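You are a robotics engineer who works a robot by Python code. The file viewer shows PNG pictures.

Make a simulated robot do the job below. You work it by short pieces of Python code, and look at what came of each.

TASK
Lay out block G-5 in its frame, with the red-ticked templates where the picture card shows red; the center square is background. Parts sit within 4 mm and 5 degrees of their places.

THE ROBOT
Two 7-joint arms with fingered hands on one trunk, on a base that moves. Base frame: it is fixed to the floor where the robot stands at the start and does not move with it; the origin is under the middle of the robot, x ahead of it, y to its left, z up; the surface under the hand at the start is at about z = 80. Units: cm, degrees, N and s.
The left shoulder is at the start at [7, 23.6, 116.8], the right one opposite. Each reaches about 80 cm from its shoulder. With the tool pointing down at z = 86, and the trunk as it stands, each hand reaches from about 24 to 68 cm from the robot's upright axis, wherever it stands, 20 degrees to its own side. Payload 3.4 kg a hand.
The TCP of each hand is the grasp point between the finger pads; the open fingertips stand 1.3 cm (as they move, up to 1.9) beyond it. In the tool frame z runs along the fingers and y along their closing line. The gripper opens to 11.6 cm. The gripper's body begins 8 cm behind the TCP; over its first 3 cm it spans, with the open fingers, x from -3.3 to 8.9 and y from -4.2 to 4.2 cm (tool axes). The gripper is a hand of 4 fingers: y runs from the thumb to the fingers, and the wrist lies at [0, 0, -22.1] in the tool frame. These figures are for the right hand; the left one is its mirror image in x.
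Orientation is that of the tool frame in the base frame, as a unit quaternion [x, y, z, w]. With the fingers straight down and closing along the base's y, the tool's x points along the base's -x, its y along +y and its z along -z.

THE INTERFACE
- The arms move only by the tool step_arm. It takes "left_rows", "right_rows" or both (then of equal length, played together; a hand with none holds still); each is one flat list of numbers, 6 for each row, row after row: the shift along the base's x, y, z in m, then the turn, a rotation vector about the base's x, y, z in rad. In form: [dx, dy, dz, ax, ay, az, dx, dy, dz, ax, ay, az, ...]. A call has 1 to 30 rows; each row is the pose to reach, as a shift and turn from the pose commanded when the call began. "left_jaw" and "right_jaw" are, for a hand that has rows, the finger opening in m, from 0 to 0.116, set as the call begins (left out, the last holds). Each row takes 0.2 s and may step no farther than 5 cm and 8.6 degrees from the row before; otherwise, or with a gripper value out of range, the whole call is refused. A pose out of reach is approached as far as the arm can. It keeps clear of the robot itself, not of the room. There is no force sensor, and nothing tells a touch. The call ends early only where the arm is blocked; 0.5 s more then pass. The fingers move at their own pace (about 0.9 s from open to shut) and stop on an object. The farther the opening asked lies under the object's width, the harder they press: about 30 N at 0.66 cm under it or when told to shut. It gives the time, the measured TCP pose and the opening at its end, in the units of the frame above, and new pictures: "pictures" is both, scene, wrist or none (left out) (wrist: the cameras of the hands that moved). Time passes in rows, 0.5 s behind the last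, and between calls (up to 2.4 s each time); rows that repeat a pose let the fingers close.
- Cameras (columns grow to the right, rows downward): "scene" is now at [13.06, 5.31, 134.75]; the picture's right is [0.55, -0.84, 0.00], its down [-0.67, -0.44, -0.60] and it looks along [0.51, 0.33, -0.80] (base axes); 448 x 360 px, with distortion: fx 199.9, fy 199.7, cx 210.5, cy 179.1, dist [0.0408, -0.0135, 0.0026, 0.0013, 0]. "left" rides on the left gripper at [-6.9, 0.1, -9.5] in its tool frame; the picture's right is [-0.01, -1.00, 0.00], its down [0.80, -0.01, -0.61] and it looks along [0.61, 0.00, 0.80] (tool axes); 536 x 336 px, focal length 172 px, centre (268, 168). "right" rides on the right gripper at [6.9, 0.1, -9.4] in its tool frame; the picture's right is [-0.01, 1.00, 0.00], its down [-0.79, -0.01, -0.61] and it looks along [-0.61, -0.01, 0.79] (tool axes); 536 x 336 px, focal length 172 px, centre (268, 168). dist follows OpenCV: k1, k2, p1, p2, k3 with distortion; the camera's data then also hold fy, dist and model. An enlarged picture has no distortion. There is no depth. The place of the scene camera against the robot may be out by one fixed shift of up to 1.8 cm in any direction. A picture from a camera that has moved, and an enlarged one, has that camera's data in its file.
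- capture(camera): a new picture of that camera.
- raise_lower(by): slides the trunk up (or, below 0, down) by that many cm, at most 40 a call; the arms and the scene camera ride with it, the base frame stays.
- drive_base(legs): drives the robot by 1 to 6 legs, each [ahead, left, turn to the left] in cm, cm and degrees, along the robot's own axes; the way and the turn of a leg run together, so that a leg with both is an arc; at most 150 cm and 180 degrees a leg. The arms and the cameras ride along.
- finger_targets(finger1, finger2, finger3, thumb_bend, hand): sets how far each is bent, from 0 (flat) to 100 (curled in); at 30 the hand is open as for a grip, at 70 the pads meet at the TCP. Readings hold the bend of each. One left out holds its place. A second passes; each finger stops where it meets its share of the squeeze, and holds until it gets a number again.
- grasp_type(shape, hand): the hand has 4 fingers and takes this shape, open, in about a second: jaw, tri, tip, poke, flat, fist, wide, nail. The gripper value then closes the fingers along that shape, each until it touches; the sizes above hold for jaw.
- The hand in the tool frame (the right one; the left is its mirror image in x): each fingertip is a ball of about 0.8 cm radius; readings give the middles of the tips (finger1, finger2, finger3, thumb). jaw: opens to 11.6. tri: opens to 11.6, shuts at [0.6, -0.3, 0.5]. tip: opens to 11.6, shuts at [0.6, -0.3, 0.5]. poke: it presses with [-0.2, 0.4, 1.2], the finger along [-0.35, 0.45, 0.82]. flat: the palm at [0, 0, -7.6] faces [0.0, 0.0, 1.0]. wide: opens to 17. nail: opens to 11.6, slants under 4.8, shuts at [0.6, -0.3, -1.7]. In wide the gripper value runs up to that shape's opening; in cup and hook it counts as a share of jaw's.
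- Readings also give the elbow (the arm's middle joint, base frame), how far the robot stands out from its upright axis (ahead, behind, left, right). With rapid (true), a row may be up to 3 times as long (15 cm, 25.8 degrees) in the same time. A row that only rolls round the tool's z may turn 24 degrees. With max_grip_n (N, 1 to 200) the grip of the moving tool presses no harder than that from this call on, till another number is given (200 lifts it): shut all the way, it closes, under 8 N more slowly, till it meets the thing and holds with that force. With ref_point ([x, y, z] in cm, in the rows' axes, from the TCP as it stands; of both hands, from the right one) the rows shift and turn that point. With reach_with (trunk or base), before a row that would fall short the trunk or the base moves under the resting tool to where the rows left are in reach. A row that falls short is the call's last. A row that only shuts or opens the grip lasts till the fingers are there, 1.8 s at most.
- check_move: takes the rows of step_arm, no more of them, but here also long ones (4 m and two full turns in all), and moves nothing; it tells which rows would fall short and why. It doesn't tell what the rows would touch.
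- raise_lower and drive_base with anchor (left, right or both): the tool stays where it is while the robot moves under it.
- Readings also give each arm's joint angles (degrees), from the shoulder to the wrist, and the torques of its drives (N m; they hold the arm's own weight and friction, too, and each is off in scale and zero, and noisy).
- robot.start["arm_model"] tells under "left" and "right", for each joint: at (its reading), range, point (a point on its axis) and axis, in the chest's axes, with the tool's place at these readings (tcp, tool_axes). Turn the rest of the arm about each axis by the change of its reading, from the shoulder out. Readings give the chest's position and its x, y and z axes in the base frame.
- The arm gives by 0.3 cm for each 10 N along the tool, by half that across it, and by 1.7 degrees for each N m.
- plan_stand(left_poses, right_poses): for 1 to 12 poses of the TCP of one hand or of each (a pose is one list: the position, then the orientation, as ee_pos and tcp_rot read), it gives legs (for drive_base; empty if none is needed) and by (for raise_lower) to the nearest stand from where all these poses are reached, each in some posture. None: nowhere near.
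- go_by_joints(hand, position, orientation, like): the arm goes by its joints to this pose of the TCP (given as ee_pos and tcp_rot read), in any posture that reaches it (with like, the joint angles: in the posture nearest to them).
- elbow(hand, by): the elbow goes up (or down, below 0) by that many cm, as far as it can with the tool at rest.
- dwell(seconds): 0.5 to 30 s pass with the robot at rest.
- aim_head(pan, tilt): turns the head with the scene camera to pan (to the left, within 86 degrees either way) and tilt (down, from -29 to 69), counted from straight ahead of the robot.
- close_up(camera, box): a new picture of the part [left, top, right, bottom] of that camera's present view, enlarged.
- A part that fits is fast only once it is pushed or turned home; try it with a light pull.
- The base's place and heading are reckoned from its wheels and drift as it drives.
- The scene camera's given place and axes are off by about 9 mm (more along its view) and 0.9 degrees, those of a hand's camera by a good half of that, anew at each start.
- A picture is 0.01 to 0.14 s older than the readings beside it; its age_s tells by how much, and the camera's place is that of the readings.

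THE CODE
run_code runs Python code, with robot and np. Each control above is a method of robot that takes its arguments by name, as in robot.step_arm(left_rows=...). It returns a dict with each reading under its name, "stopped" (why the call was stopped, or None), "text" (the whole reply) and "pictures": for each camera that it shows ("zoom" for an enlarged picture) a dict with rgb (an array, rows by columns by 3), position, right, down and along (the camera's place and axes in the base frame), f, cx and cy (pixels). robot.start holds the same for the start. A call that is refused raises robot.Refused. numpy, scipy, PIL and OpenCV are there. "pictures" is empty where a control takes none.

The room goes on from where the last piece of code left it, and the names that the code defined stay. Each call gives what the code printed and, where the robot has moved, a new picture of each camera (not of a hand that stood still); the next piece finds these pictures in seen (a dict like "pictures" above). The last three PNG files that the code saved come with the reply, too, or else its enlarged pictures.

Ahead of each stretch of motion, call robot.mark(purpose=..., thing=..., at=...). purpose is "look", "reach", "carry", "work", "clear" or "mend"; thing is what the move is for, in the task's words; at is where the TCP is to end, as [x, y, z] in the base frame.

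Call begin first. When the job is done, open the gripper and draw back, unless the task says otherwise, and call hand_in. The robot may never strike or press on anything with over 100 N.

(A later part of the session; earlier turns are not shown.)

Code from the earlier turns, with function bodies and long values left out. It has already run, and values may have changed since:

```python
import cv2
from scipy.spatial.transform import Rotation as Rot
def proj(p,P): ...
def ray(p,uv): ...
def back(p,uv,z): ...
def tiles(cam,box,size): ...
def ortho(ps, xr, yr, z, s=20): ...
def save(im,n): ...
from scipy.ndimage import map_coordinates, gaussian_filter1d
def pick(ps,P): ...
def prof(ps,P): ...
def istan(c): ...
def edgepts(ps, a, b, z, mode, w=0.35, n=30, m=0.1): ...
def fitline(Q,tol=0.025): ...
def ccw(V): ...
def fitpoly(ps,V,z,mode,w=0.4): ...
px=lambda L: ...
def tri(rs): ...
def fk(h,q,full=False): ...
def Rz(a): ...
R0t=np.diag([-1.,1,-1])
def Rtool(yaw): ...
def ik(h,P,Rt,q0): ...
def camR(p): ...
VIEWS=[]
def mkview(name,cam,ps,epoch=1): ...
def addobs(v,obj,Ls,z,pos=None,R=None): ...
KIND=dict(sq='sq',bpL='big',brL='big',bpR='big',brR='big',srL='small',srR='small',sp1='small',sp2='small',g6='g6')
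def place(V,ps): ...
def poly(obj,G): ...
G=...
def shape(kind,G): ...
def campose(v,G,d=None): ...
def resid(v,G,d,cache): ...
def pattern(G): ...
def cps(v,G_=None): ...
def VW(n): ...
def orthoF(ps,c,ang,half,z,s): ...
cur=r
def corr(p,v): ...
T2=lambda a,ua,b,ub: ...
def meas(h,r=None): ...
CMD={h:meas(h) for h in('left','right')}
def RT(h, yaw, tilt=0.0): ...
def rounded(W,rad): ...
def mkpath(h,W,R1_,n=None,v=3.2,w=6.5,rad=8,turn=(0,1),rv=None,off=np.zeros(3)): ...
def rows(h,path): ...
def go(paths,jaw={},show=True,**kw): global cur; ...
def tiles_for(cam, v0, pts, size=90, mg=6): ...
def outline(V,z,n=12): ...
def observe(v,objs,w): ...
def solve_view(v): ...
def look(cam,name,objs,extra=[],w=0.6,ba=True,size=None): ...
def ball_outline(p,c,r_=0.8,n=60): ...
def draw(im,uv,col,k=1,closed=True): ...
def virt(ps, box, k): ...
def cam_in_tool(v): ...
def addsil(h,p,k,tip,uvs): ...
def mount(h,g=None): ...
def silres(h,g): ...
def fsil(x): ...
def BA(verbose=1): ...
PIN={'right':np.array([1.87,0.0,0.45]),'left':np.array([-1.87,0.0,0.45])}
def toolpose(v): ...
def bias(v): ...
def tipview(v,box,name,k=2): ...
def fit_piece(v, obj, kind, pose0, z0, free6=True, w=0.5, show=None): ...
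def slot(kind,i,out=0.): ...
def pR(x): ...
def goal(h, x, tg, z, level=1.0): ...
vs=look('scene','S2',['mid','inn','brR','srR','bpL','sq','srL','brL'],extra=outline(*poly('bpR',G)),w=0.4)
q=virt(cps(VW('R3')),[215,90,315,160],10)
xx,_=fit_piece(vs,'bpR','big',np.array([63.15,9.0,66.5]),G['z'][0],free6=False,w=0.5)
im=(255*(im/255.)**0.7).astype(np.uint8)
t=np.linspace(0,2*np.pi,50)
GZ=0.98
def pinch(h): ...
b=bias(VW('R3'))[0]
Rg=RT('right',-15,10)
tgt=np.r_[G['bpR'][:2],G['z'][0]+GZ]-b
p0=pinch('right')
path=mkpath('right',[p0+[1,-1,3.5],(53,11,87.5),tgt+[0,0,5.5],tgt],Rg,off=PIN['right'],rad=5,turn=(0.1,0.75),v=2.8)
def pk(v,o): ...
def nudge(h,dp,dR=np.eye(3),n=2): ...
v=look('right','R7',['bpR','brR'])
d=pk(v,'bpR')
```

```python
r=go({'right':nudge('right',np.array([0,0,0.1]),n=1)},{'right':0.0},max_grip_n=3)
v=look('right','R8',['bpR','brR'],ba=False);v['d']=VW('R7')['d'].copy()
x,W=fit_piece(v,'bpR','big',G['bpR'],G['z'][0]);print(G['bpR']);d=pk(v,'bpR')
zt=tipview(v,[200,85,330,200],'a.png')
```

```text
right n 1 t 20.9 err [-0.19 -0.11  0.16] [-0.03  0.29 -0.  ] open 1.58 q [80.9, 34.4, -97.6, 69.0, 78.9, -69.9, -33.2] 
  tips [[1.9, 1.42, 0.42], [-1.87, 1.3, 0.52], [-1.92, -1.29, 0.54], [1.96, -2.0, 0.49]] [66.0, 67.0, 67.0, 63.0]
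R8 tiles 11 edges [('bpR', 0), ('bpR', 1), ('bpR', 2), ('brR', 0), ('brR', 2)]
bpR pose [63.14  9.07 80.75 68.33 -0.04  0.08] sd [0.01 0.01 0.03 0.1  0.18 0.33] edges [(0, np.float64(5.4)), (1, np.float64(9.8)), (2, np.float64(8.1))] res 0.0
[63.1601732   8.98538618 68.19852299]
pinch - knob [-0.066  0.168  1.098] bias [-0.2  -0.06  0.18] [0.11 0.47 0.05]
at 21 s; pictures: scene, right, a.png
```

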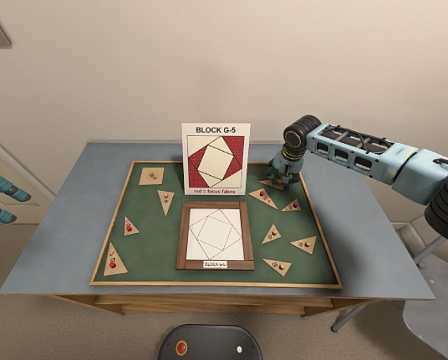

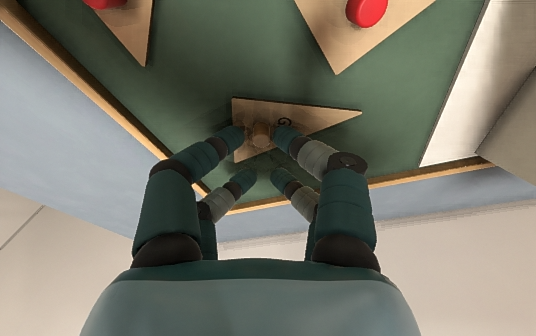

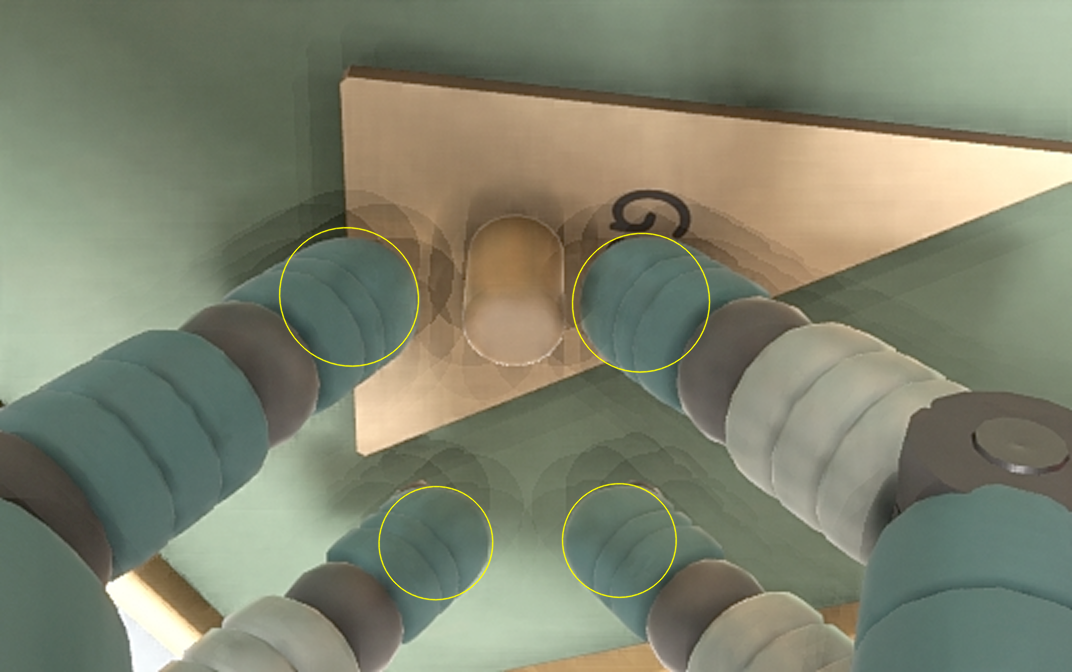

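```python
r=go({'right':nudge('right',np.array([0.04,-0.06,0.15]),n=1)*3},{'right':0.0},max_grip_n=3)
v=look('right','R9',['bpR','brR'],ba=False);v['d']=VW('R7')['d'].copy()
x,W=fit_piece(v,'bpR','big',G['bpR'],G['z'][0]);print(G['bpR']);d=pk(v,'bpR')
zt=tipview(v,[200,85,330,200],'a.png')
```

```text
right n 3 t 21.6 err [-0.21 -0.22  0.07] [-0.12  0.41 -0.13] open 0.96 q [80.9, 34.5, -97.6, 69.1, 78.9, -69.9, -33.3] 
  tips [[1.94, 0.92, 0.33], [-1.87, 0.68, 0.36], [-1.91, -0.69, 0.42], [1.94, -1.71, 0.38]] [70.0, 71.0, 71.0, 64.0]
R9 tiles 11 edges [('bpR', 0), ('bpR', 1), ('bpR', 2), ('brR', 0), ('brR', 2)]
bpR pose [62.96  8.58 80.86 67.27 -0.15  0.1 ] sd [0.01 0.01 0.03 0.11 0.18 0.33] edges [(0, np.float64(5.4)), (1, np.float64(9.8)), (2, np.float64(8.1))] res 0.0
[63.1601732   8.98538618 68.19852299]
pinch - knob [-0.13  -0.015  1.169] bias [-0.3  -0.18  0.1 ] [-0.02  0.41 -0.06]
at 22 s; pictures: scene, right, a.png
```

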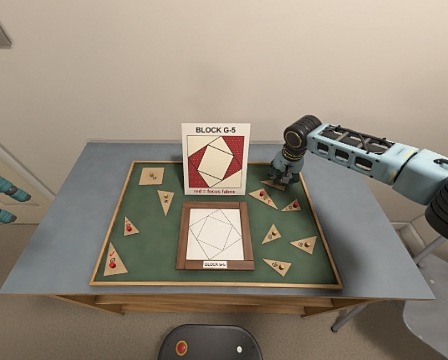

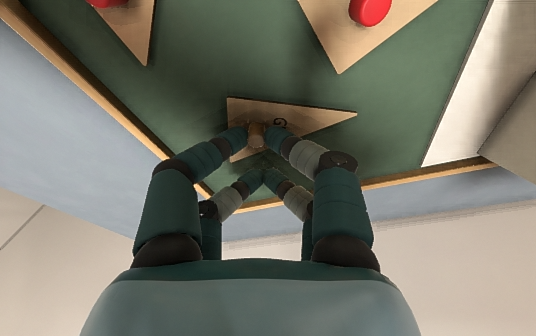

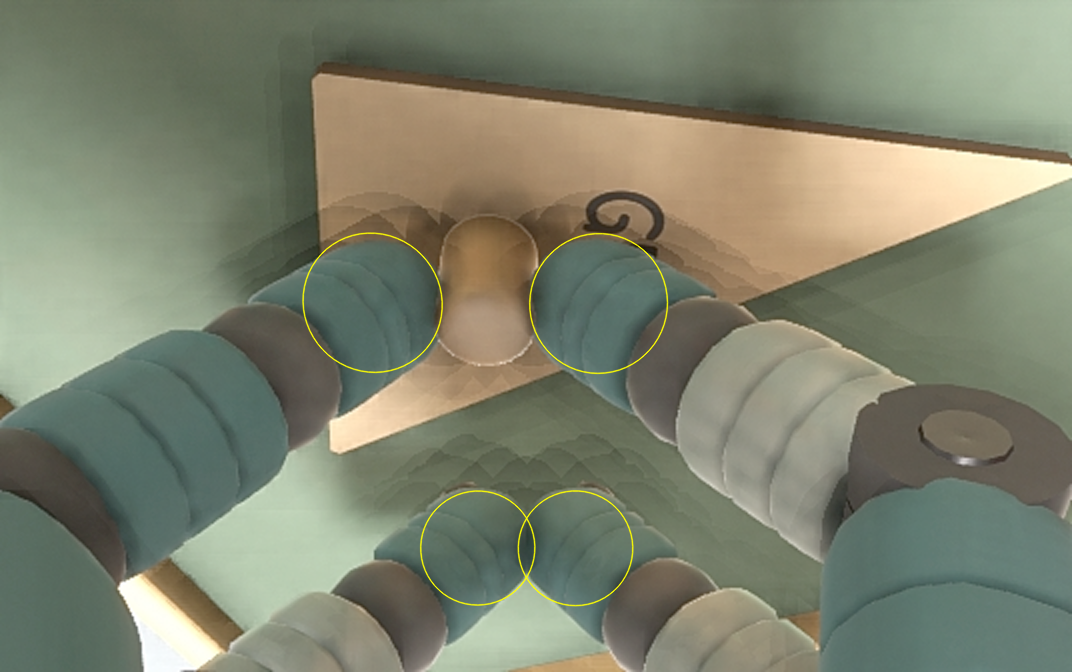

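```python
def inhand(v,x):
    P,R=toolpose(v);return R.T@(x[:3]-P),R.T@pR(x)
def predict(v,ih):
    P,R=toolpose(v);p_=P+R@ih[0];M=R@ih[1];zc=M[:,2];rv=np.cross([0,0,1],zc);T=Rot.from_rotvec(rv).as_matrix();M2=T.T@M
    return np.r_[p_,np.degrees(np.arctan2(M2[1,0],M2[0,0])),np.degrees(rv[:2])]
def show_ih(ih,h):
    print('in hand: knob at grip height',np.round(ih[0]+ih[1]@[0,0,1.05]-PIN[h],2),'rot',np.round(Rot.from_matrix(R0t@ih[1]).as_euler('zyx',degrees=True),1))
IH=inhand(v,x);show_ih(IH,'right')
robot.mark(purpose='carry',thing='plain large template G5 to the near-right corner of the frame',at=[40.0,24.0,83.1])
r=go({'right':nudge('right',np.array([0,0,2.4]),n=4)})
def held(h,name,obj,objs,IH,ba=True,w=0.5):
    p=robot.capture(camera=h)['pictures'][h];v0=mkview('t',h,[p]);xp=predict(v0,IH)
    v=look(h,name,objs,extra=outline(place(shape(KIND[obj],G),xp[[0,1,3]]),xp[2]),ba=ba)
    if ba: BA(0)
    xp=predict(v,IH);x,W=fit_piece(v,obj,KIND[obj],xp[[0,1,3]],xp[2],w=w);print('predicted',np.round(xp,2));show_ih(inhand(v,x),h)
    return v,x
v,x=held('right','R10','bpR',['brR','srR'],IH)
zt=tipview(v,[200,85,330,200],'a.png')
```

```text
in hand: knob at grip height [-0.03 -0.4   0.02] rot [82.3  9.7 -0. ]
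right n 4 t 23.1 err [-0.34 -0.1   0.07] [-0.16  0.19 -0.01] open 0.93 q [82.9, 35.8, -96.5, 71.8, 79.2, -72.7, -32.6] 
  tips [[1.86, 0.82, 0.36], [-1.9, 0.59, 0.43], [-1.91, -0.61, 0.32], [1.89, -1.57, 0.41]] [70.0, 71.0, 71.0, 64.0]
R10 tiles 14 edges [('brR', 0), ('brR', 2), ('srR', 0), ('srR', 1)]
bpR pose [62.92  8.65 83.19 67.06 -0.72 -0.15] sd [0.01 0.01 0.03 0.11 0.18 0.33] edges [(0, np.float64(5.5)), (1, np.float64(9.8)), (2, np.float64(8.1))] res 0.0
predicted [62.92  8.64 83.18 67.27 -0.03 -0.02]
in hand: knob at grip height [-0.03 -0.38  0.01] rot [82.2  9.4 -0.7]
at 23 s; pictures: scene, right, a.png
```

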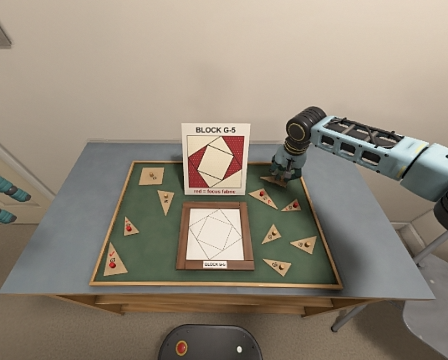

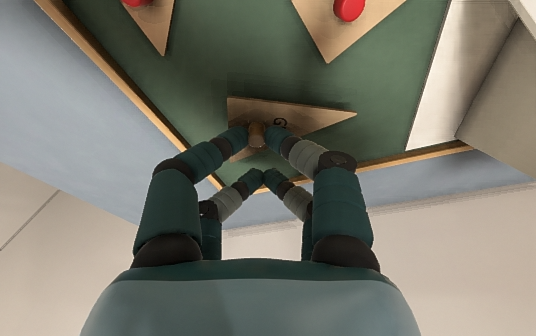

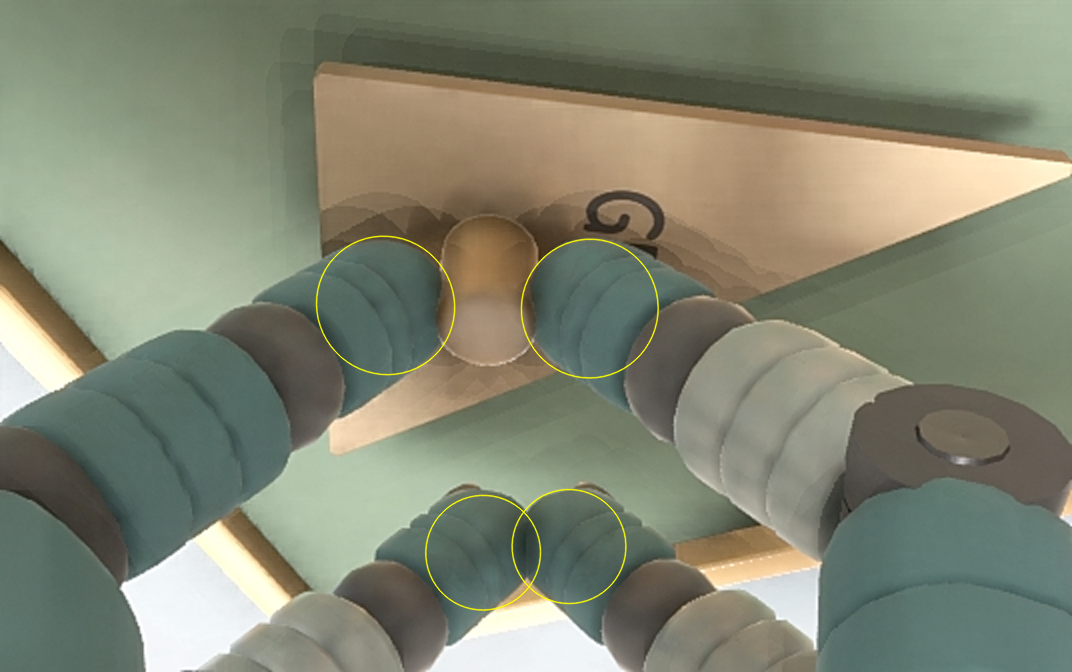

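```python
def goal(v,x,tg,z,level=1.,b=None):
    h=v['cam'];dR=Rot.from_rotvec(np.radians([x[4],x[5],0])*(1-level)).as_matrix()@Rz(tg[2])@pR(x).T
    P,R=toolpose(v);pin=P+R@PIN[h];b=bias(v)[0] if b is None else b
    return np.r_[tg[:2],z]+dR@(pin-x[:3])-b,dR@CMD[h][1]
IH=inhand(v,x);tg=slot('big',3,-0.05);ZP=G['z'][1]+0.3
pin,Rn=goal(v,x,tg,ZP+0.9,b=bias(VW('R5'))[0])
p0=pinch('right')
path=mkpath('right',[p0+[-4,0,2.2],(50,12,86.8),pin+[0,0,2.8],pin],Rn,off=PIN['right'],rad=6,turn=(0.15,0.8),v=2.6)
r=go({'right':path})
v,x=held('right','R11','bpR',['mid','inn','sp2','sp1'],IH);print(slot('big',3,-0.05),ZP,bias(v))
def overlay(v,x,kind,c,name,half=8,s=60,z=None):
    z=x[2] if z is None else z
    im=orthoF(cps(v),c,G['frame'][2],half,z,s);im=(255*(im/255.)**0.75).astype(np.uint8)
    def topx(V): U=(V-c[:2])@Rz(G['frame'][2])[:2,:2];return np.c_[half-U[:,1],half-U[:,0]]*s
    draw(im,topx(place(shape(kind,G),x[[0,1,3]])),(0,255,255));save(im,name)
overlay(v,x,'big',tg,'a.png')
```

```text
right n 14 t 26.5 err [-0.11 -0.04  0.07] [-0.06  0.02 -0.04] open 0.93 q [81.0, 33.3, -102.2, 123.5, 64.2, -78.6, -4.0] 
  tips [[1.86, 0.82, 0.36], [-1.9, 0.59, 0.43], [-1.91, -0.61, 0.32], [1.89, -1.57, 0.41]] [70.0, 71.0, 71.0, 64.0]
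R11 tiles 22 edges [('mid', 1), ('mid', 3), ('inn', 1), ('inn', 2), ('sp2', 0), ('sp2', 1), ('sp2', 2), ('sp1', 0), ('sp1', 1), ('sp1', 2)]
bpR pose [38.33 23.91 82.76 93.39 -0.8   0.2 ] sd [0.02 0.01 0.03 0.1  0.27 0.25] edges [(0, np.float64(5.4)), (1, np.float64(9.4)), (2, np.float64(8.1))] res 0.0
predicted [38.33 23.91 82.77 94.07  0.11 -0.09]
in hand: knob at grip height [-0.04 -0.36  0.01] rot [81.7  9.8 -1.5]
[38.19620361 23.84168671 94.13590541] 81.99641960277546 (array([-0.11573011, -0.06523045, -0.02027211]), array([ 0.07369418,  0.21636314, -0.11628171]))
at 26 s; pictures: scene, right, a.png
```

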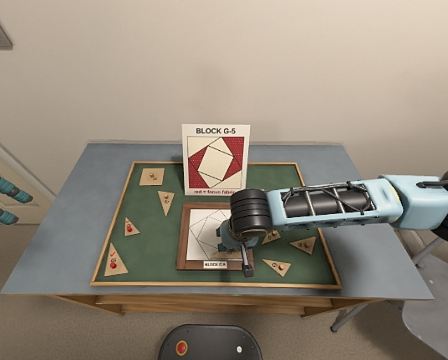

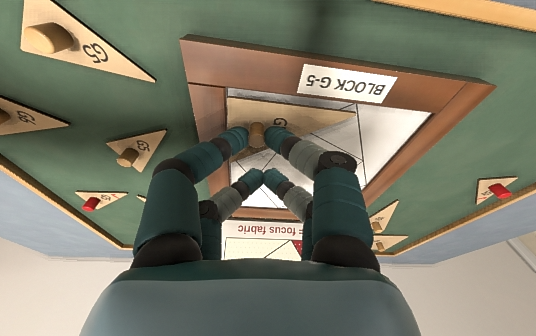

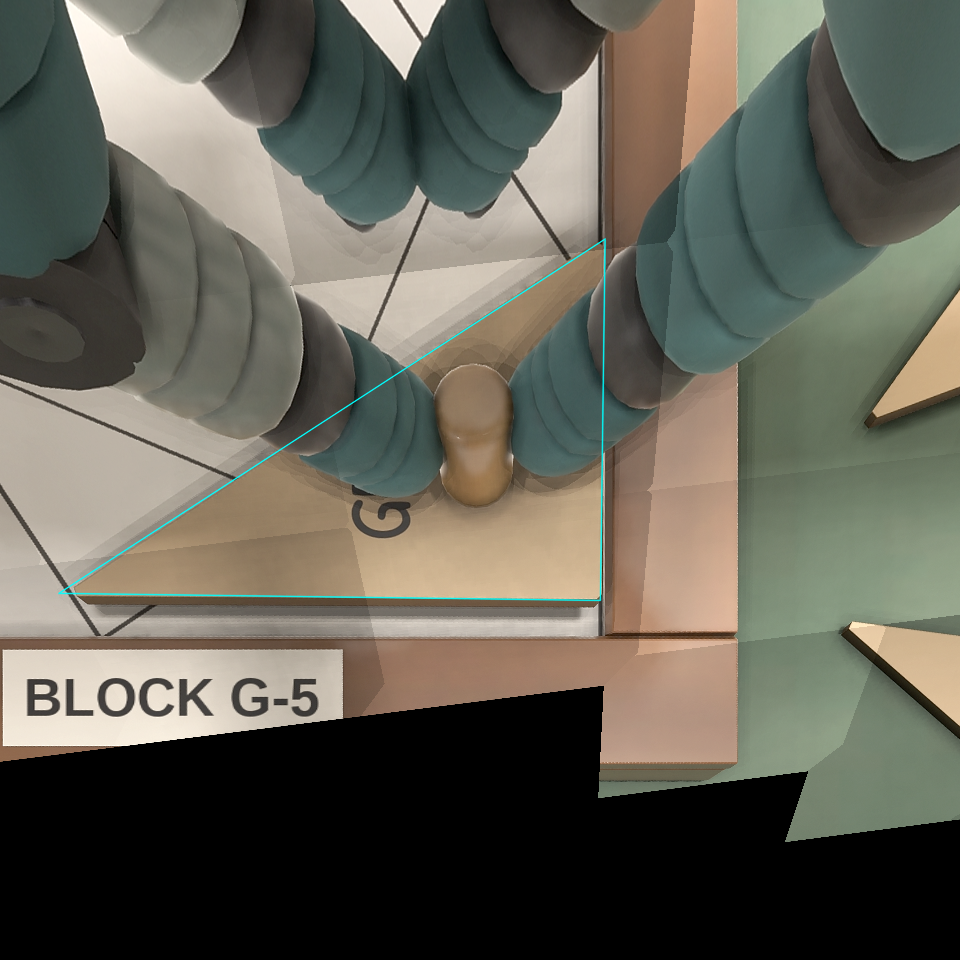

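```python
IH=inhand(v,x);ZP=G['z'][1]+0.3
tg=slot('big',3,0.04);pin,Rn=goal(v,x,tg,ZP+0.02,level=0.5)
p0=pinch('right')
path=mkpath('right',[np.r_[pin[:2],p0[2]-0.3],pin],Rn,n=3,off=PIN['right'],rad=0.2,turn=(0,0.6))
r=go({'right':path})
v,x=held('right','R12','bpR',['mid','inn','sp2','sp1'],IH)
def rep(x,kind,i):
    s=slot(kind,i);Q=Rz(s[2])[:2,:2];e=(x[:2]-s[:2])@Q;da=(x[3]-s[2]+45)%90-45
    print('off its place: outward past the short leg %.2f, past the long leg %.2f, turn %.2f, top over the paper %.2f, tilt'%(-e[0],e[1],da,x[2]-G['z'][1]),np.round(x[4:],1))
rep(x,'big',3);print(bias(v))
overlay(v,x,'big',tg,'a.png')
```

```text
right n 3 t 27.6 err [-0.14 -0.11  0.06] [ 0.05  0.28 -0.27] open 0.93 q [80.2, 34.1, -102.9, 124.0, 62.9, -77.6, -4.2] 
  tips [[1.86, 0.82, 0.36], [-1.9, 0.59, 0.43], [-1.91, -0.61, 0.32], [1.89, -1.57, 0.41]] [70.0, 71.0, 71.0, 64.0]
R12 tiles 22 edges [('mid', 1), ('mid', 3), ('inn', 1), ('inn', 2), ('inn', 3), ('sp2', 0), ('sp2', 1), ('sp2', 2), ('sp1', 0), ('sp1', 1), ('sp1', 2)]
bpR pose [38.12 23.7  82.07 94.1   0.77 -1.29] sd [0.02 0.01 0.03 0.11 0.3  0.26] edges [(0, np.float64(5.5)), (1, np.float64(9.6)), (2, np.float64(8.1))] res 0.1
predicted [38.06 23.69 82.1  93.88 -0.38  0.26]
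in hand: knob at grip height [-0.06 -0.38  0.05] rot [81.8  8.1 -0.7]
off its place: outward past the short leg 0.09, past the long leg 0.07, turn -0.01, top over the paper 0.38, tilt [ 0.8 -1.3]
(array([-0.16797874, -0.11575056,  0.05844582]), array([ 0.09315058,  0.37277035, -0.36773257]))
at 28 s; pictures: scene, right, a.png
```

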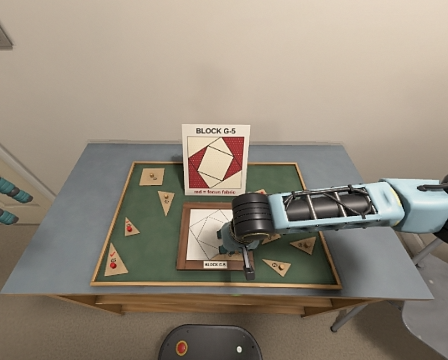

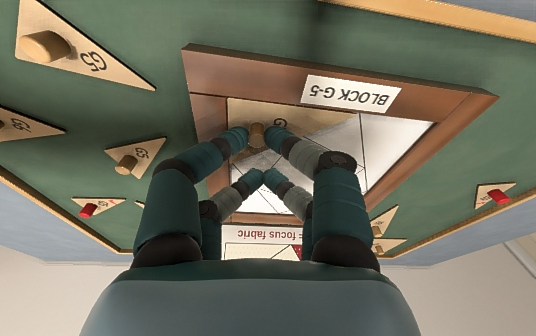

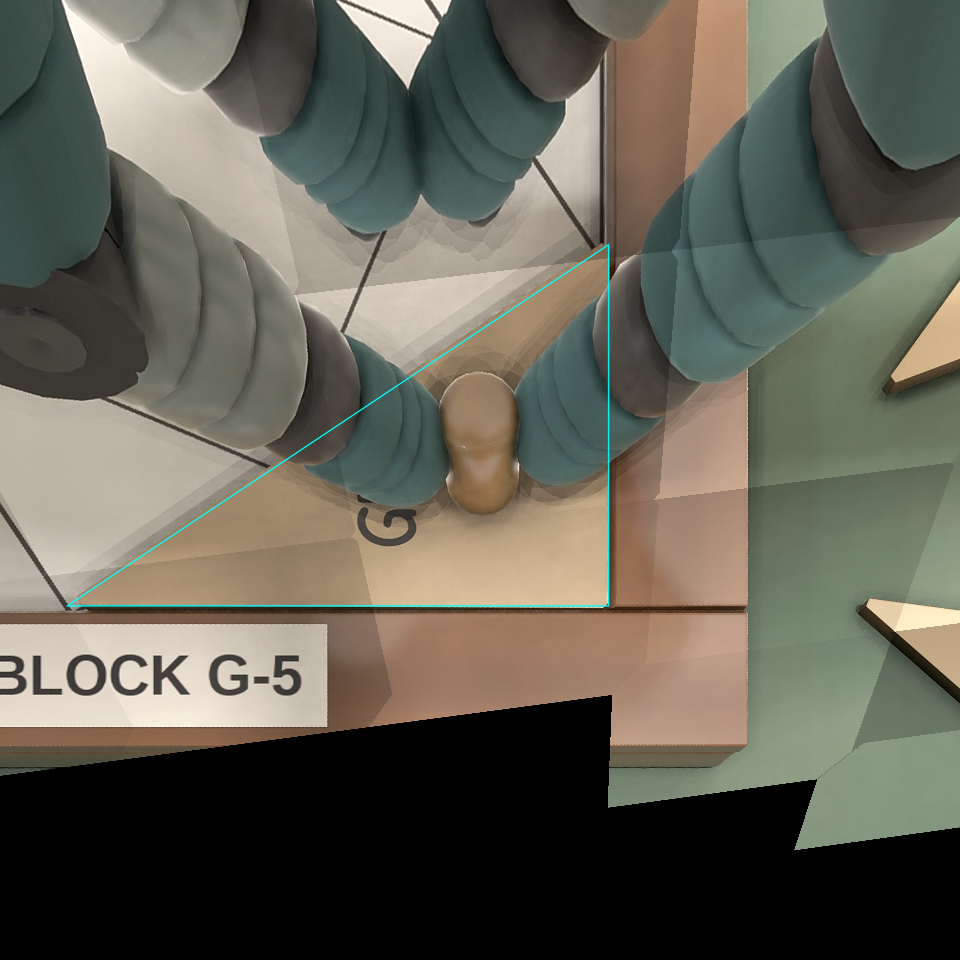

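```python
def edgeview(v,W,name,box=None,k=7):
    ps=cps(v)
    if box is None:
        uv=proj(corr(v['full'],v),W);box=[uv[:,0].min()-8,uv[:,1].min()-8,uv[:,0].max()+8,uv[:,1].max()+8]
    q=virt(ps,box,k);im=(255*(q['rgb']/255.)**0.75).astype(np.uint8)
    for u in proj(q,W): cv2.circle(im,(int(u[0]),int(u[1])),2,(0,255,255),-1)
    save(im,name)
W=np.c_[shape('big',G),np.zeros(3)]@pR(x).T+x[:3]
edgeview(v,W,'a.png',k=8)
V=place(shape('big',G),x[[0,1,3]])
for i,s_ in((1,0.1),(1,0.75),(2,0.5),(0,0.15)):
    a,b_=V[i],V[(i+1)%3];d_=(b_-a)/np.linalg.norm(b_-a);t=np.arange(-0.16,0.17,0.02)
    c=prof(cps(v),np.c_[a+s_*(b_-a)+t[:,None]*[d_[1],-d_[0]],np.full(len(t),x[2])]);print(i,s_);print(c.T.astype(int))
```

```text
1 0.1
[[141 140 142 142 141 142 142 141 141 142 142 131 135 145 139 138 137]
 [111 110 112 112 111 112 113 112 111 113 115 107 115 129 126 126 125]
 [ 80  79  81  81  80  80  81  80  80  81  83  79  94 114 113 113 112]]
1 0.75
[[133 133 133 134 134 134 134 134 133 130 120 123 129 122 121 121 122]
 [107 106 106 107 108 108 108 108 107 105  99 110 119 114 113 113 114]
 [ 77  77  77  79  78  78  78  78  78  77  74  92 108 104 103 103 104]]
2 0.5
[[141 141 140 140 139 139 138 140 122  36  25  23  39  40  56  82  95]
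 [115 114 113 113 112 113 112 114  99  23  16  14  25  23  36  58  72]
 [ 84  84  84  84  83  82  82  84  75  10   9   6  15  11  22  43  57]]
0 0.15
[[190 190 189 190 190 191 186 188  60  52  58  63  71  82 107 119 124]
 [157 157 157 157 157 158 154 159  38  32  36  39  45  50  69  77  82]
 [119 119 118 119 119 120 116 122  16  18  22  24  28  29  43  50  56]]
at 28 s; pictures: a.png
```

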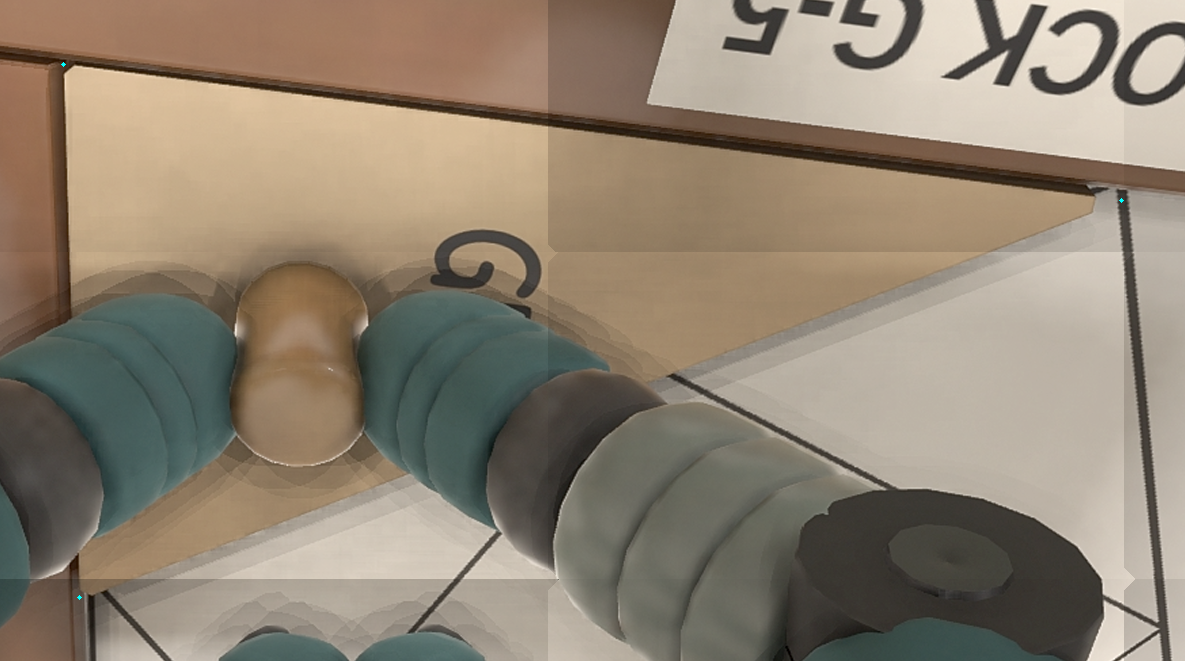

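```python
_old_edgepts=edgepts
def edgepts(ps,a,b,z,mode,w=0.35,n=30,m=0.1):
    if mode=='line': return _old_edgepts(ps,a,b,z,mode,w,n,m)
    a=np.array(a,float);b=np.array(b,float);d=(b-a)/np.linalg.norm(b-a);nr=np.array([d[1],-d[0]])
    t=np.arange(-w-0.06,w+1e-6,0.01);out=[]
    for s in np.linspace(m,1-m,n):
        q=a+s*(b-a);c=prof(ps,np.c_[q+t[:,None]*nr,np.full(len(t),z)])
        if c is None: continue
        g=np.linalg.norm(gaussian_filter1d(c,1.8,axis=0,order=1),axis=1)
        ok=[i for i in range(9,len(t)-4) if g[i]>=g[i-1] and g[i]>g[i+1] and g[i]>max(3.0,0.3*g.max()) and g[i]>0.6*g[i:i+6].max() and istan(c[i-8]) and istan(c[i-5]) and c[i-8,0]<1.42*c[i-8,1]]
        if not ok: continue
        i=ok[0];dd=0.5*(g[i-1]-g[i+1])/(g[i-1]-2*g[i]+g[i+1])
        out.append(q+nr*(t[i]+dd*0.01))
    return np.array(out).reshape(-1,2)
x,W=fit_piece(v,'bpR','big',x[[0,1,3]],x[2],w=0.3);rep(x,'big',3)
x_,W=fit_piece(VW('R11'),'bpR','big',np.array([38.33,23.91,93.39]),82.76,w=0.3)
```

```text
bpR pose [38.09 23.71 82.12 94.1   0.79 -1.42] sd [0.02 0.01 0.03 0.11 0.3  0.26] edges [(0, np.float64(5.5)), (1, np.float64(9.8)), (2, np.float64(8.1))] res 0.1
off its place: outward past the short leg 0.08, past the long leg 0.09, turn -0.01, top over the paper 0.43, tilt [ 0.8 -1.4]
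bpR pose [38.33 23.92 82.81 93.32 -0.91  0.04] sd [0.02 0.01 0.03 0.1  0.27 0.25] edges [(0, np.float64(5.4)), (1, np.float64(9.6)), (2, np.float64(8.1))] res 0.0
at 28 s; pictures: none, as the robot has not moved
```

```python
def release_rows(h,up=(0.02,0.12,0.5,1.3,2.4)):
    P,R=CMD[h];return [(P+[0,0,u],R) for u in up]
pa=release_rows('right')
robot.mark(purpose='clear',thing='plain large template G5, now in the near-right corner',at=pa[-1][0].tolist())
r=go({'right':pa},{'right':2.4})
G['bpR@']=x[[0,1,3]].copy();G['z'][2]=G['z'][1]+0.3
v=look('right','R13',['mid','inn','sp2','sp1'],extra=outline(*poly('bpR@',G)));BA(0)
x,W=fit_piece(v,'bpR','big',G['bpR@'],G['z'][2]);rep(x,'big',3)
edgeview(v,W,'a.png',k=8)
```

```text
right n 5 t 29.8 err [-0.02 -0.08 -0.08] [0.02 0.26 0.19] open 2.46 q [82.2, 34.7, -100.4, 125.6, 66.3, -79.7, -5.0] 
  tips [[1.89, 1.95, 0.51], [-1.85, 1.87, 0.41], [-1.88, -1.97, 0.44], [1.9, -2.0, 0.42]] [62.0, 62.0, 62.0, 61.0]
R13 tiles 21 edges [('mid', 0), ('mid', 1), ('mid', 3), ('inn', 0), ('inn', 1), ('inn', 2), ('inn', 3), ('sp2', 0), ('sp2', 1), ('sp2', 2), ('sp1', 0), ('sp1', 1), ('sp1', 2)]
bpR pose [38.11 23.71 81.98 94.18  0.05  0.01] sd [0.02 0.01 0.04 0.17 0.48 0.34] edges [(0, np.float64(3.3)), (1, np.float64(8.8)), (2, np.float64(8.1))] res 0.0
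off its place: outward past the short leg 0.08, past the long leg 0.07, turn 0.07, top over the paper 0.28, tilt [0. 0.]
at 30 s; pictures: scene, right, a.png
```

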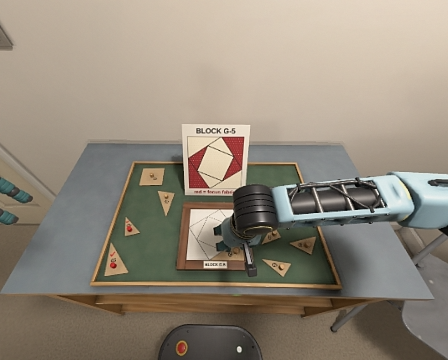

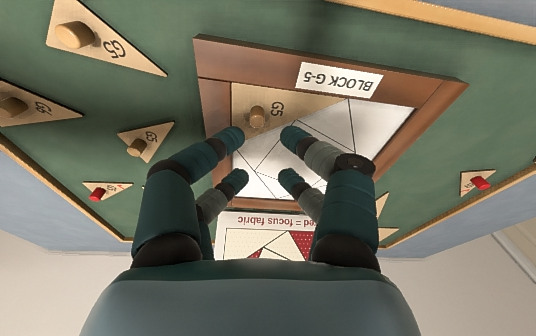

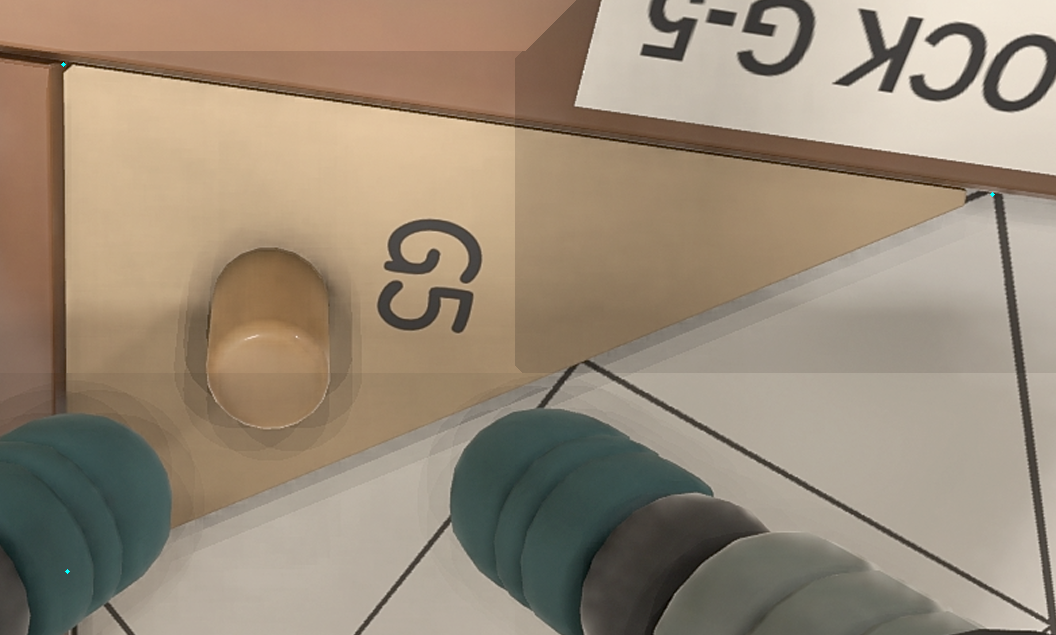

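```python
def settle(obj,v,x):
    G[obj+'@']=x[[0,1,3]].copy();v['obs']=[o for o in v['obs'] if o[0]!=obj+'@']
    keep=v['obs'];observe(v,[obj+'@'],0.2);v['obs']=keep+v['obs'];BA(0)
settle('bpR',v,x)
BIAS={'right':np.array([-0.17,-0.11,0.04]),'left':np.zeros(3)}
GZ=1.2
def check(paths):
    r=robot.check_move(**{h+'_rows':rows(h,p) for h,p in paths.items()});t=r['text'].split('\n')[0];print(t)
    assert t.startswith('every row is in reach'),r['text']
Rg=RT('right',-62,10);tgt=np.r_[G['brR'][:2],G['z'][0]+GZ]-BIAS['right'];p0=pinch('right')
path=mkpath('right',[p0+[4,-3,1.3],tgt+[0,0,5],tgt],Rg,off=PIN['right'],rad=5,turn=(0,0.75),v=2.6)
check({'right':path})
robot.mark(purpose='reach',thing='red-ticked large template G5 (right)',at=path[-1][0].tolist())
r=go({'right':path})
v=look('right','R14',['brR','mid','inn','sp1','bpR@']);BA(0);d=pk(v,'brR')
zt=tipview(v,[200,85,330,167],'a.png')
```

```text
every row is in reach
right n 16 t 33.4 err [-0.24 -0.01  0.23] [ 0.13  0.   -0.14] open 2.46 q [78.4, 30.9, -94.4, 79.5, 72.9, -82.3, 27.3] 
  tips [[1.89, 1.95, 0.51], [-1.88, 2.0, 0.45], [-1.88, -1.97, 0.44], [1.9, -2.0, 0.42]] [62.0, 62.0, 62.0, 61.0]
R14 tiles 13 edges [('brR', 0), ('brR', 1), ('brR', 2), ('sp1', 0), ('sp1', 1)]
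pinch - knob [-0.014  0.067  1.288] bias [-0.2  -0.04  0.14] [ 0.33  0.01 -0.18]
at 33 s; pictures: scene, right, a.png
```

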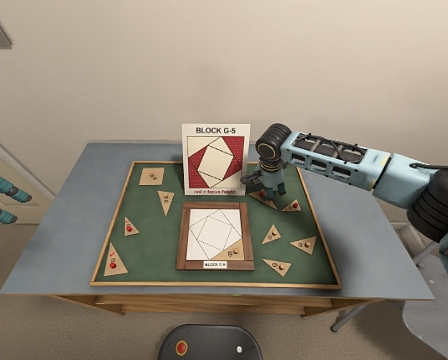

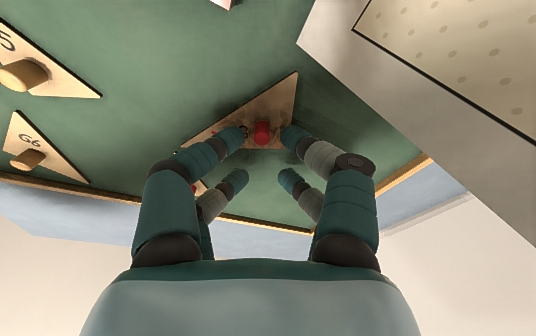

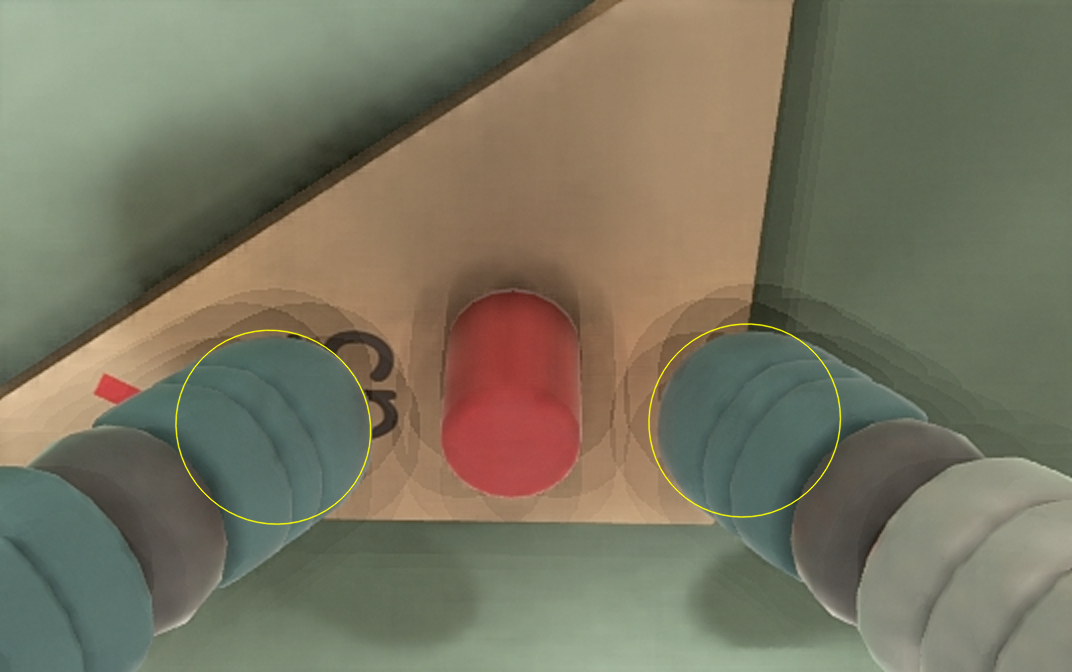

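```python
def grip(h,obj,d,name,objs=[],gz=1.19,n=4):
    r=go({h:nudge(h,np.array([0,0,gz])-d,n=1)*n},{h:0.0},max_grip_n=3)
    v=look(h,name,[obj]+objs,ba=False);v['d']=np.zeros(6) if not objs else VIEWS[-1]['d'].copy()
    x,W=fit_piece(v,obj,KIND[obj],G[obj],G['z'][0]);print(np.round(G[obj],2),G['z'][0]);pk(v,obj)
    IH=inhand(v,x);show_ih(IH,h);tipview(v,[200,85,330,200],'a.png');return v,x,IH
v,x,IH=grip('right','brR',d,'R15',['sp1'])
```

```text
right n 4 t 34.8 err [-0.11 -0.12  0.15] [ 0.13  0.   -0.14] open 0.4 q [78.2, 30.9, -94.4, 79.4, 72.8, -82.2, 27.2] 
  tips [[1.89, 1.27, 0.53], [-1.99, 0.7, 0.47], [-1.88, -0.68, 0.48], [1.96, -1.31, 0.42]] [66.0, 70.0, 70.0, 67.0]
R15 tiles 13 edges [('brR', 0), ('brR', 1), ('brR', 2), ('sp1', 0), ('sp1', 1)]
brR pose [  57.95   15.29   80.85 -153.78    0.3     0.13] sd [0.03 0.03 0.07 0.25 0.93 0.22] edges [(0, np.float64(3.4)), (1, np.float64(9.8)), (2, np.float64(7.6))] res 0.1
[  57.99   15.18 -153.85] 80.81003856546516
pinch - knob [-0.03   0.097  1.186] bias [-0.23  0.06  0.14] [ 0.34  0.02 -0.03]
in hand: knob at grip height [ 0.02 -0.    0.09] rot [-91.7  10.   -0.1]
at 35 s; pictures: scene, right, a.png
```

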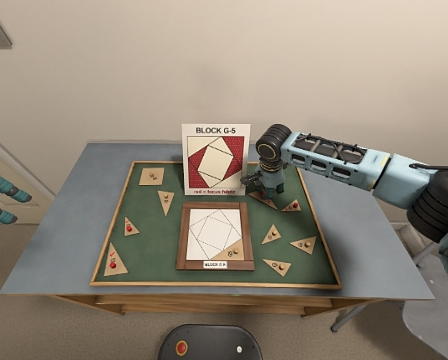

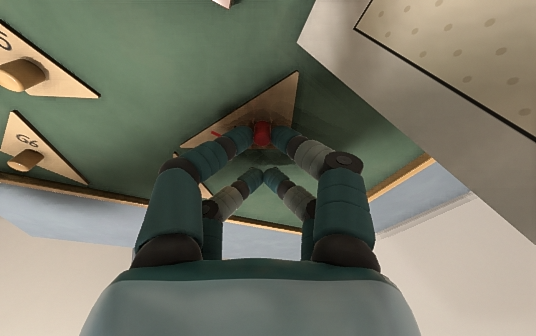

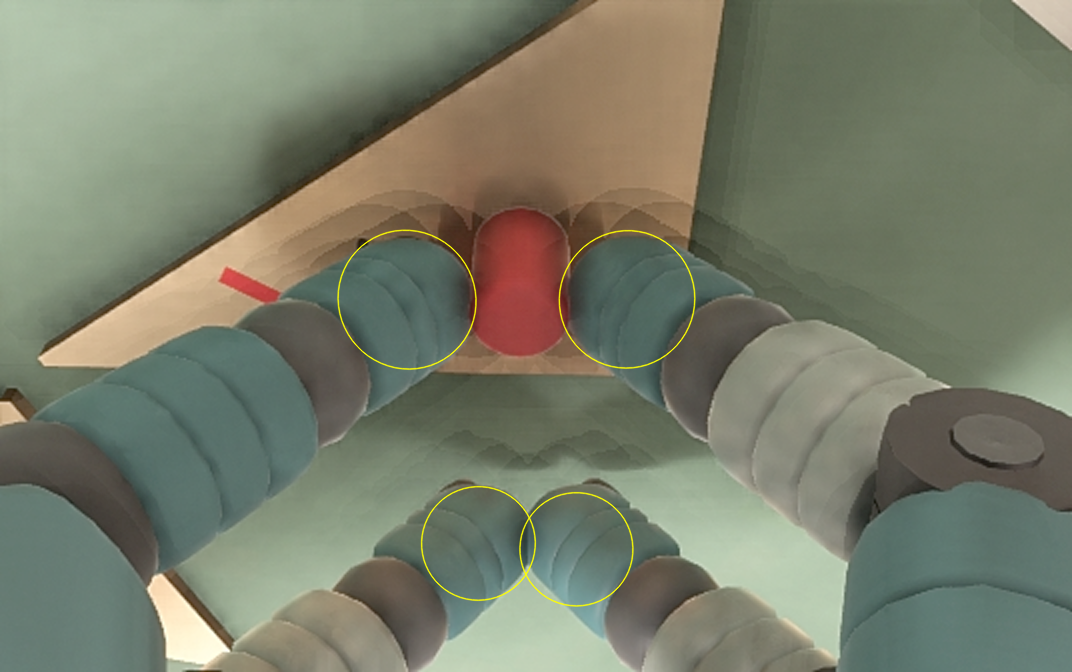

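```python
def carry(h,v,x,kind,i,via,thing,out=-0.03,lift=4.0,hov=0.85,turn=(0.2,0.85),vv=2.3,tg=None,b=None,other={},jaw={},rv=None):
    tg=slot(kind,i,out) if tg is None else tg;ZP=G['z'][1]+0.3
    pin,Rn=goal(v,x,tg,ZP+hov,level=0.,b=BIAS[h] if b is None else b);p0=pinch(h)
    path=mkpath(h,[p0+[0,0,lift]]+[np.array(w) for w in via]+[pin+[0,0,2.6],pin],Rn,off=PIN[h],rad=3,turn=turn,v=vv)
    P,R=CMD[h];path=[(P+[0,0,0.25],R)]+path
    paths={h:path};paths.update(other);check({k:list(p)+[p[-1]]*(max(map(len,paths.values()))-len(p)) for k,p in paths.items()})
    robot.mark(purpose='carry',thing=thing,at=(path[-1][0]-[0,0,hov]).tolist())
    return go(paths,jaw)
BIAS['right']=np.array([-0.19,-0.06,0.08])
r=carry('right',v,x,'big',0,[(53,18,86.6)],'red-ticked large template G5 to the far-right corner')
v,x=held('right','R16','brR',['mid','inn','bpR@','bpL'],IH);rep(x,'big',0);print(bias(v))
overlay(v,x,'big',slot('big',0),'a.png')
```

```text
every row is in reach
right n 10 t 37.3 err [-0.11 -0.19  0.1 ] [ 0.1   0.22 -0.16] open 0.5 q [78.5, 23.1, -93.8, 92.5, 75.6, -91.4, 68.6] 
  tips [[2.0, 1.23, 0.47], [-1.89, 0.69, 0.43], [-1.89, -0.55, 0.36], [1.94, -1.23, 0.55]] [67.0, 71.0, 71.0, 67.0]
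R16 tiles 19 edges [('mid', 0), ('mid', 3), ('inn', 1), ('inn', 2), ('inn', 3), ('bpR@', 0), ('bpR@', 1), ('bpR@', 2)]
brR pose [  49.16   24.6    82.82 -176.     -0.33    0.88] sd [0.01 0.04 0.08 0.27 1.01 0.26] edges [(0, np.float64(3.3)), (1, np.float64(9.9)), (2, np.float64(7.5))] res 0.1
predicted [  49.18   24.55   82.8  -175.93    0.27    0.37]
in hand: knob at grip height [ 0.08 -0.01  0.07] rot [-91.7   9.5  -0.7]
off its place: outward past the short leg 0.08, past the long leg 0.00, turn -0.14, top over the paper 1.06, tilt [-0.3  0.9]
(array([-0.08987443, -0.12114404,  0.01245707]), array([ 0.30255377,  0.13678011, -0.07226414]))
at 37 s; pictures: scene, right, a.png
```

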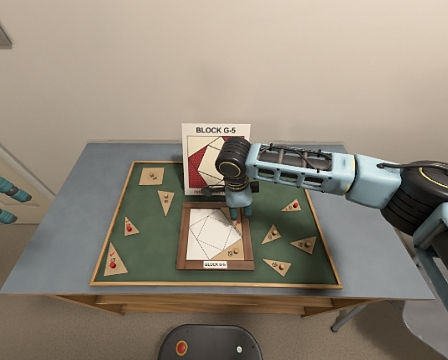

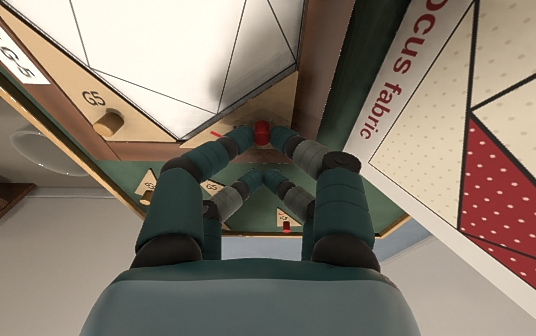

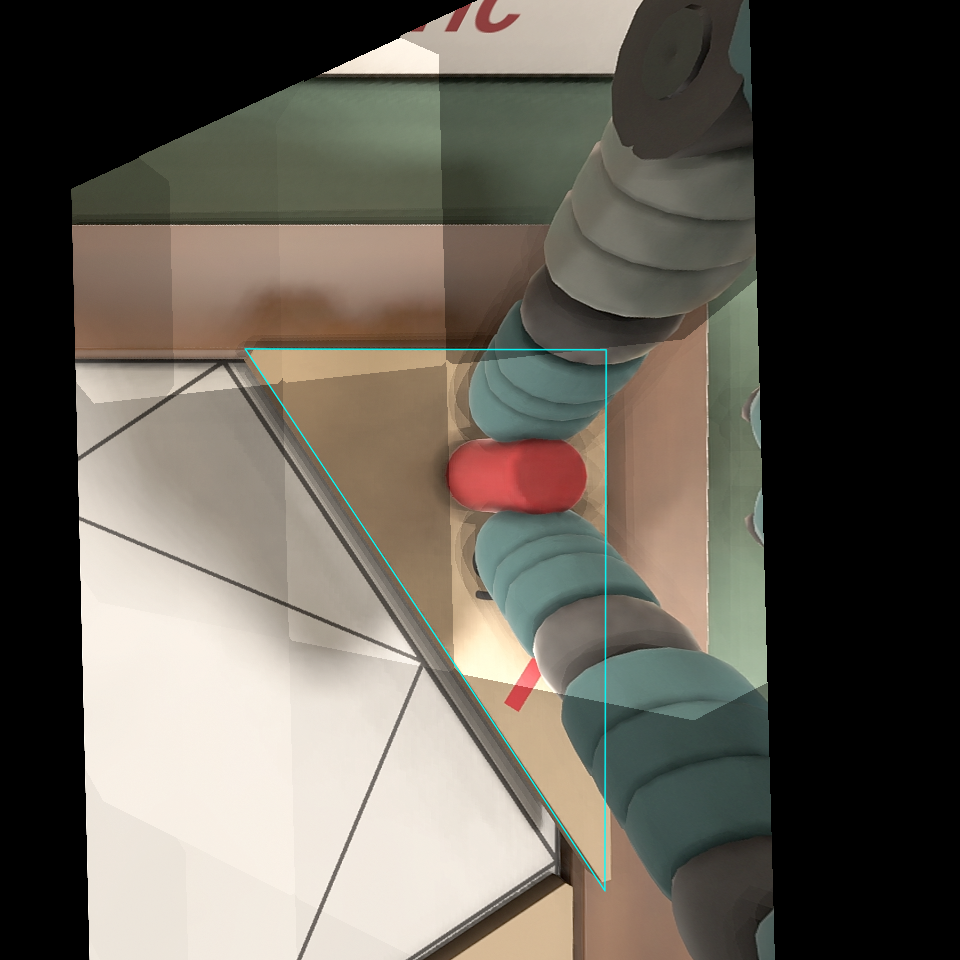

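```python
def lower(h,v,x,tg,dz=0.0,level=0.,db=np.array([-0.03,0,0.06])):
    ZP=G['z'][1]+0.3;pin,Rn=goal(v,x,tg,ZP+dz,level=level);pin=pin-db;p0=pinch(h)
    path=mkpath(h,[np.r_[pin[:2],p0[2]-0.25],pin],Rn,n=3,off=PIN[h],rad=0.2,turn=(0,0.6))
    return go({h:path})
IH=inhand(v,x);r=lower('right',v,x,slot('big',0,0.05),dz=0.03,db=np.array([0,0,0.05]))
v,x=held('right','R17','brR',['mid','inn','bpR@'],IH);rep(x,'big',0);print(bias(v))
def verts(x,kind): V=shape(kind,G);return np.c_[V,np.zeros(len(V))]@pR(x).T+x[:3]
edgeview(v,verts(x,'big'),'a.png',k=7)
```

```text
right n 3 t 38.3 err [-0.1  -0.11  0.29] [ 0.17  0.32 -0.14] open 0.5 q [77.9, 23.3, -94.1, 92.5, 75.0, -90.8, 68.5] 
  tips [[2.0, 1.23, 0.47], [-1.89, 0.69, 0.43], [-1.89, -0.55, 0.36], [1.94, -1.23, 0.55]] [67.0, 71.0, 71.0, 67.0]
R17 tiles 18 edges [('mid', 0), ('inn', 1), ('inn', 2), ('inn', 3), ('bpR@', 0), ('bpR@', 1), ('bpR@', 2)]
brR pose [  49.07   24.48   82.22 -175.57   -2.78    0.36] sd [0.02 0.04 0.09 0.3  1.25 0.28] edges [(0, np.float64(3.3)), (1, np.float64(9.9)), (2, np.float64(7.7))] res 0.8
predicted [  49.07   24.52   82.22 -175.93   -0.24    0.79]
in hand: knob at grip height [ 0.08 -0.01  0.06] rot [-91.4   6.9  -0.5]
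off its place: outward past the short leg -0.02, past the long leg 0.12, turn 0.29, top over the paper 0.47, tilt [-2.8  0.4]
(array([-0.16243267, -0.14436339,  0.19610586]), array([ 0.39058115,  0.05212871, -0.14794719]))
at 38 s; pictures: scene, right, a.png
```

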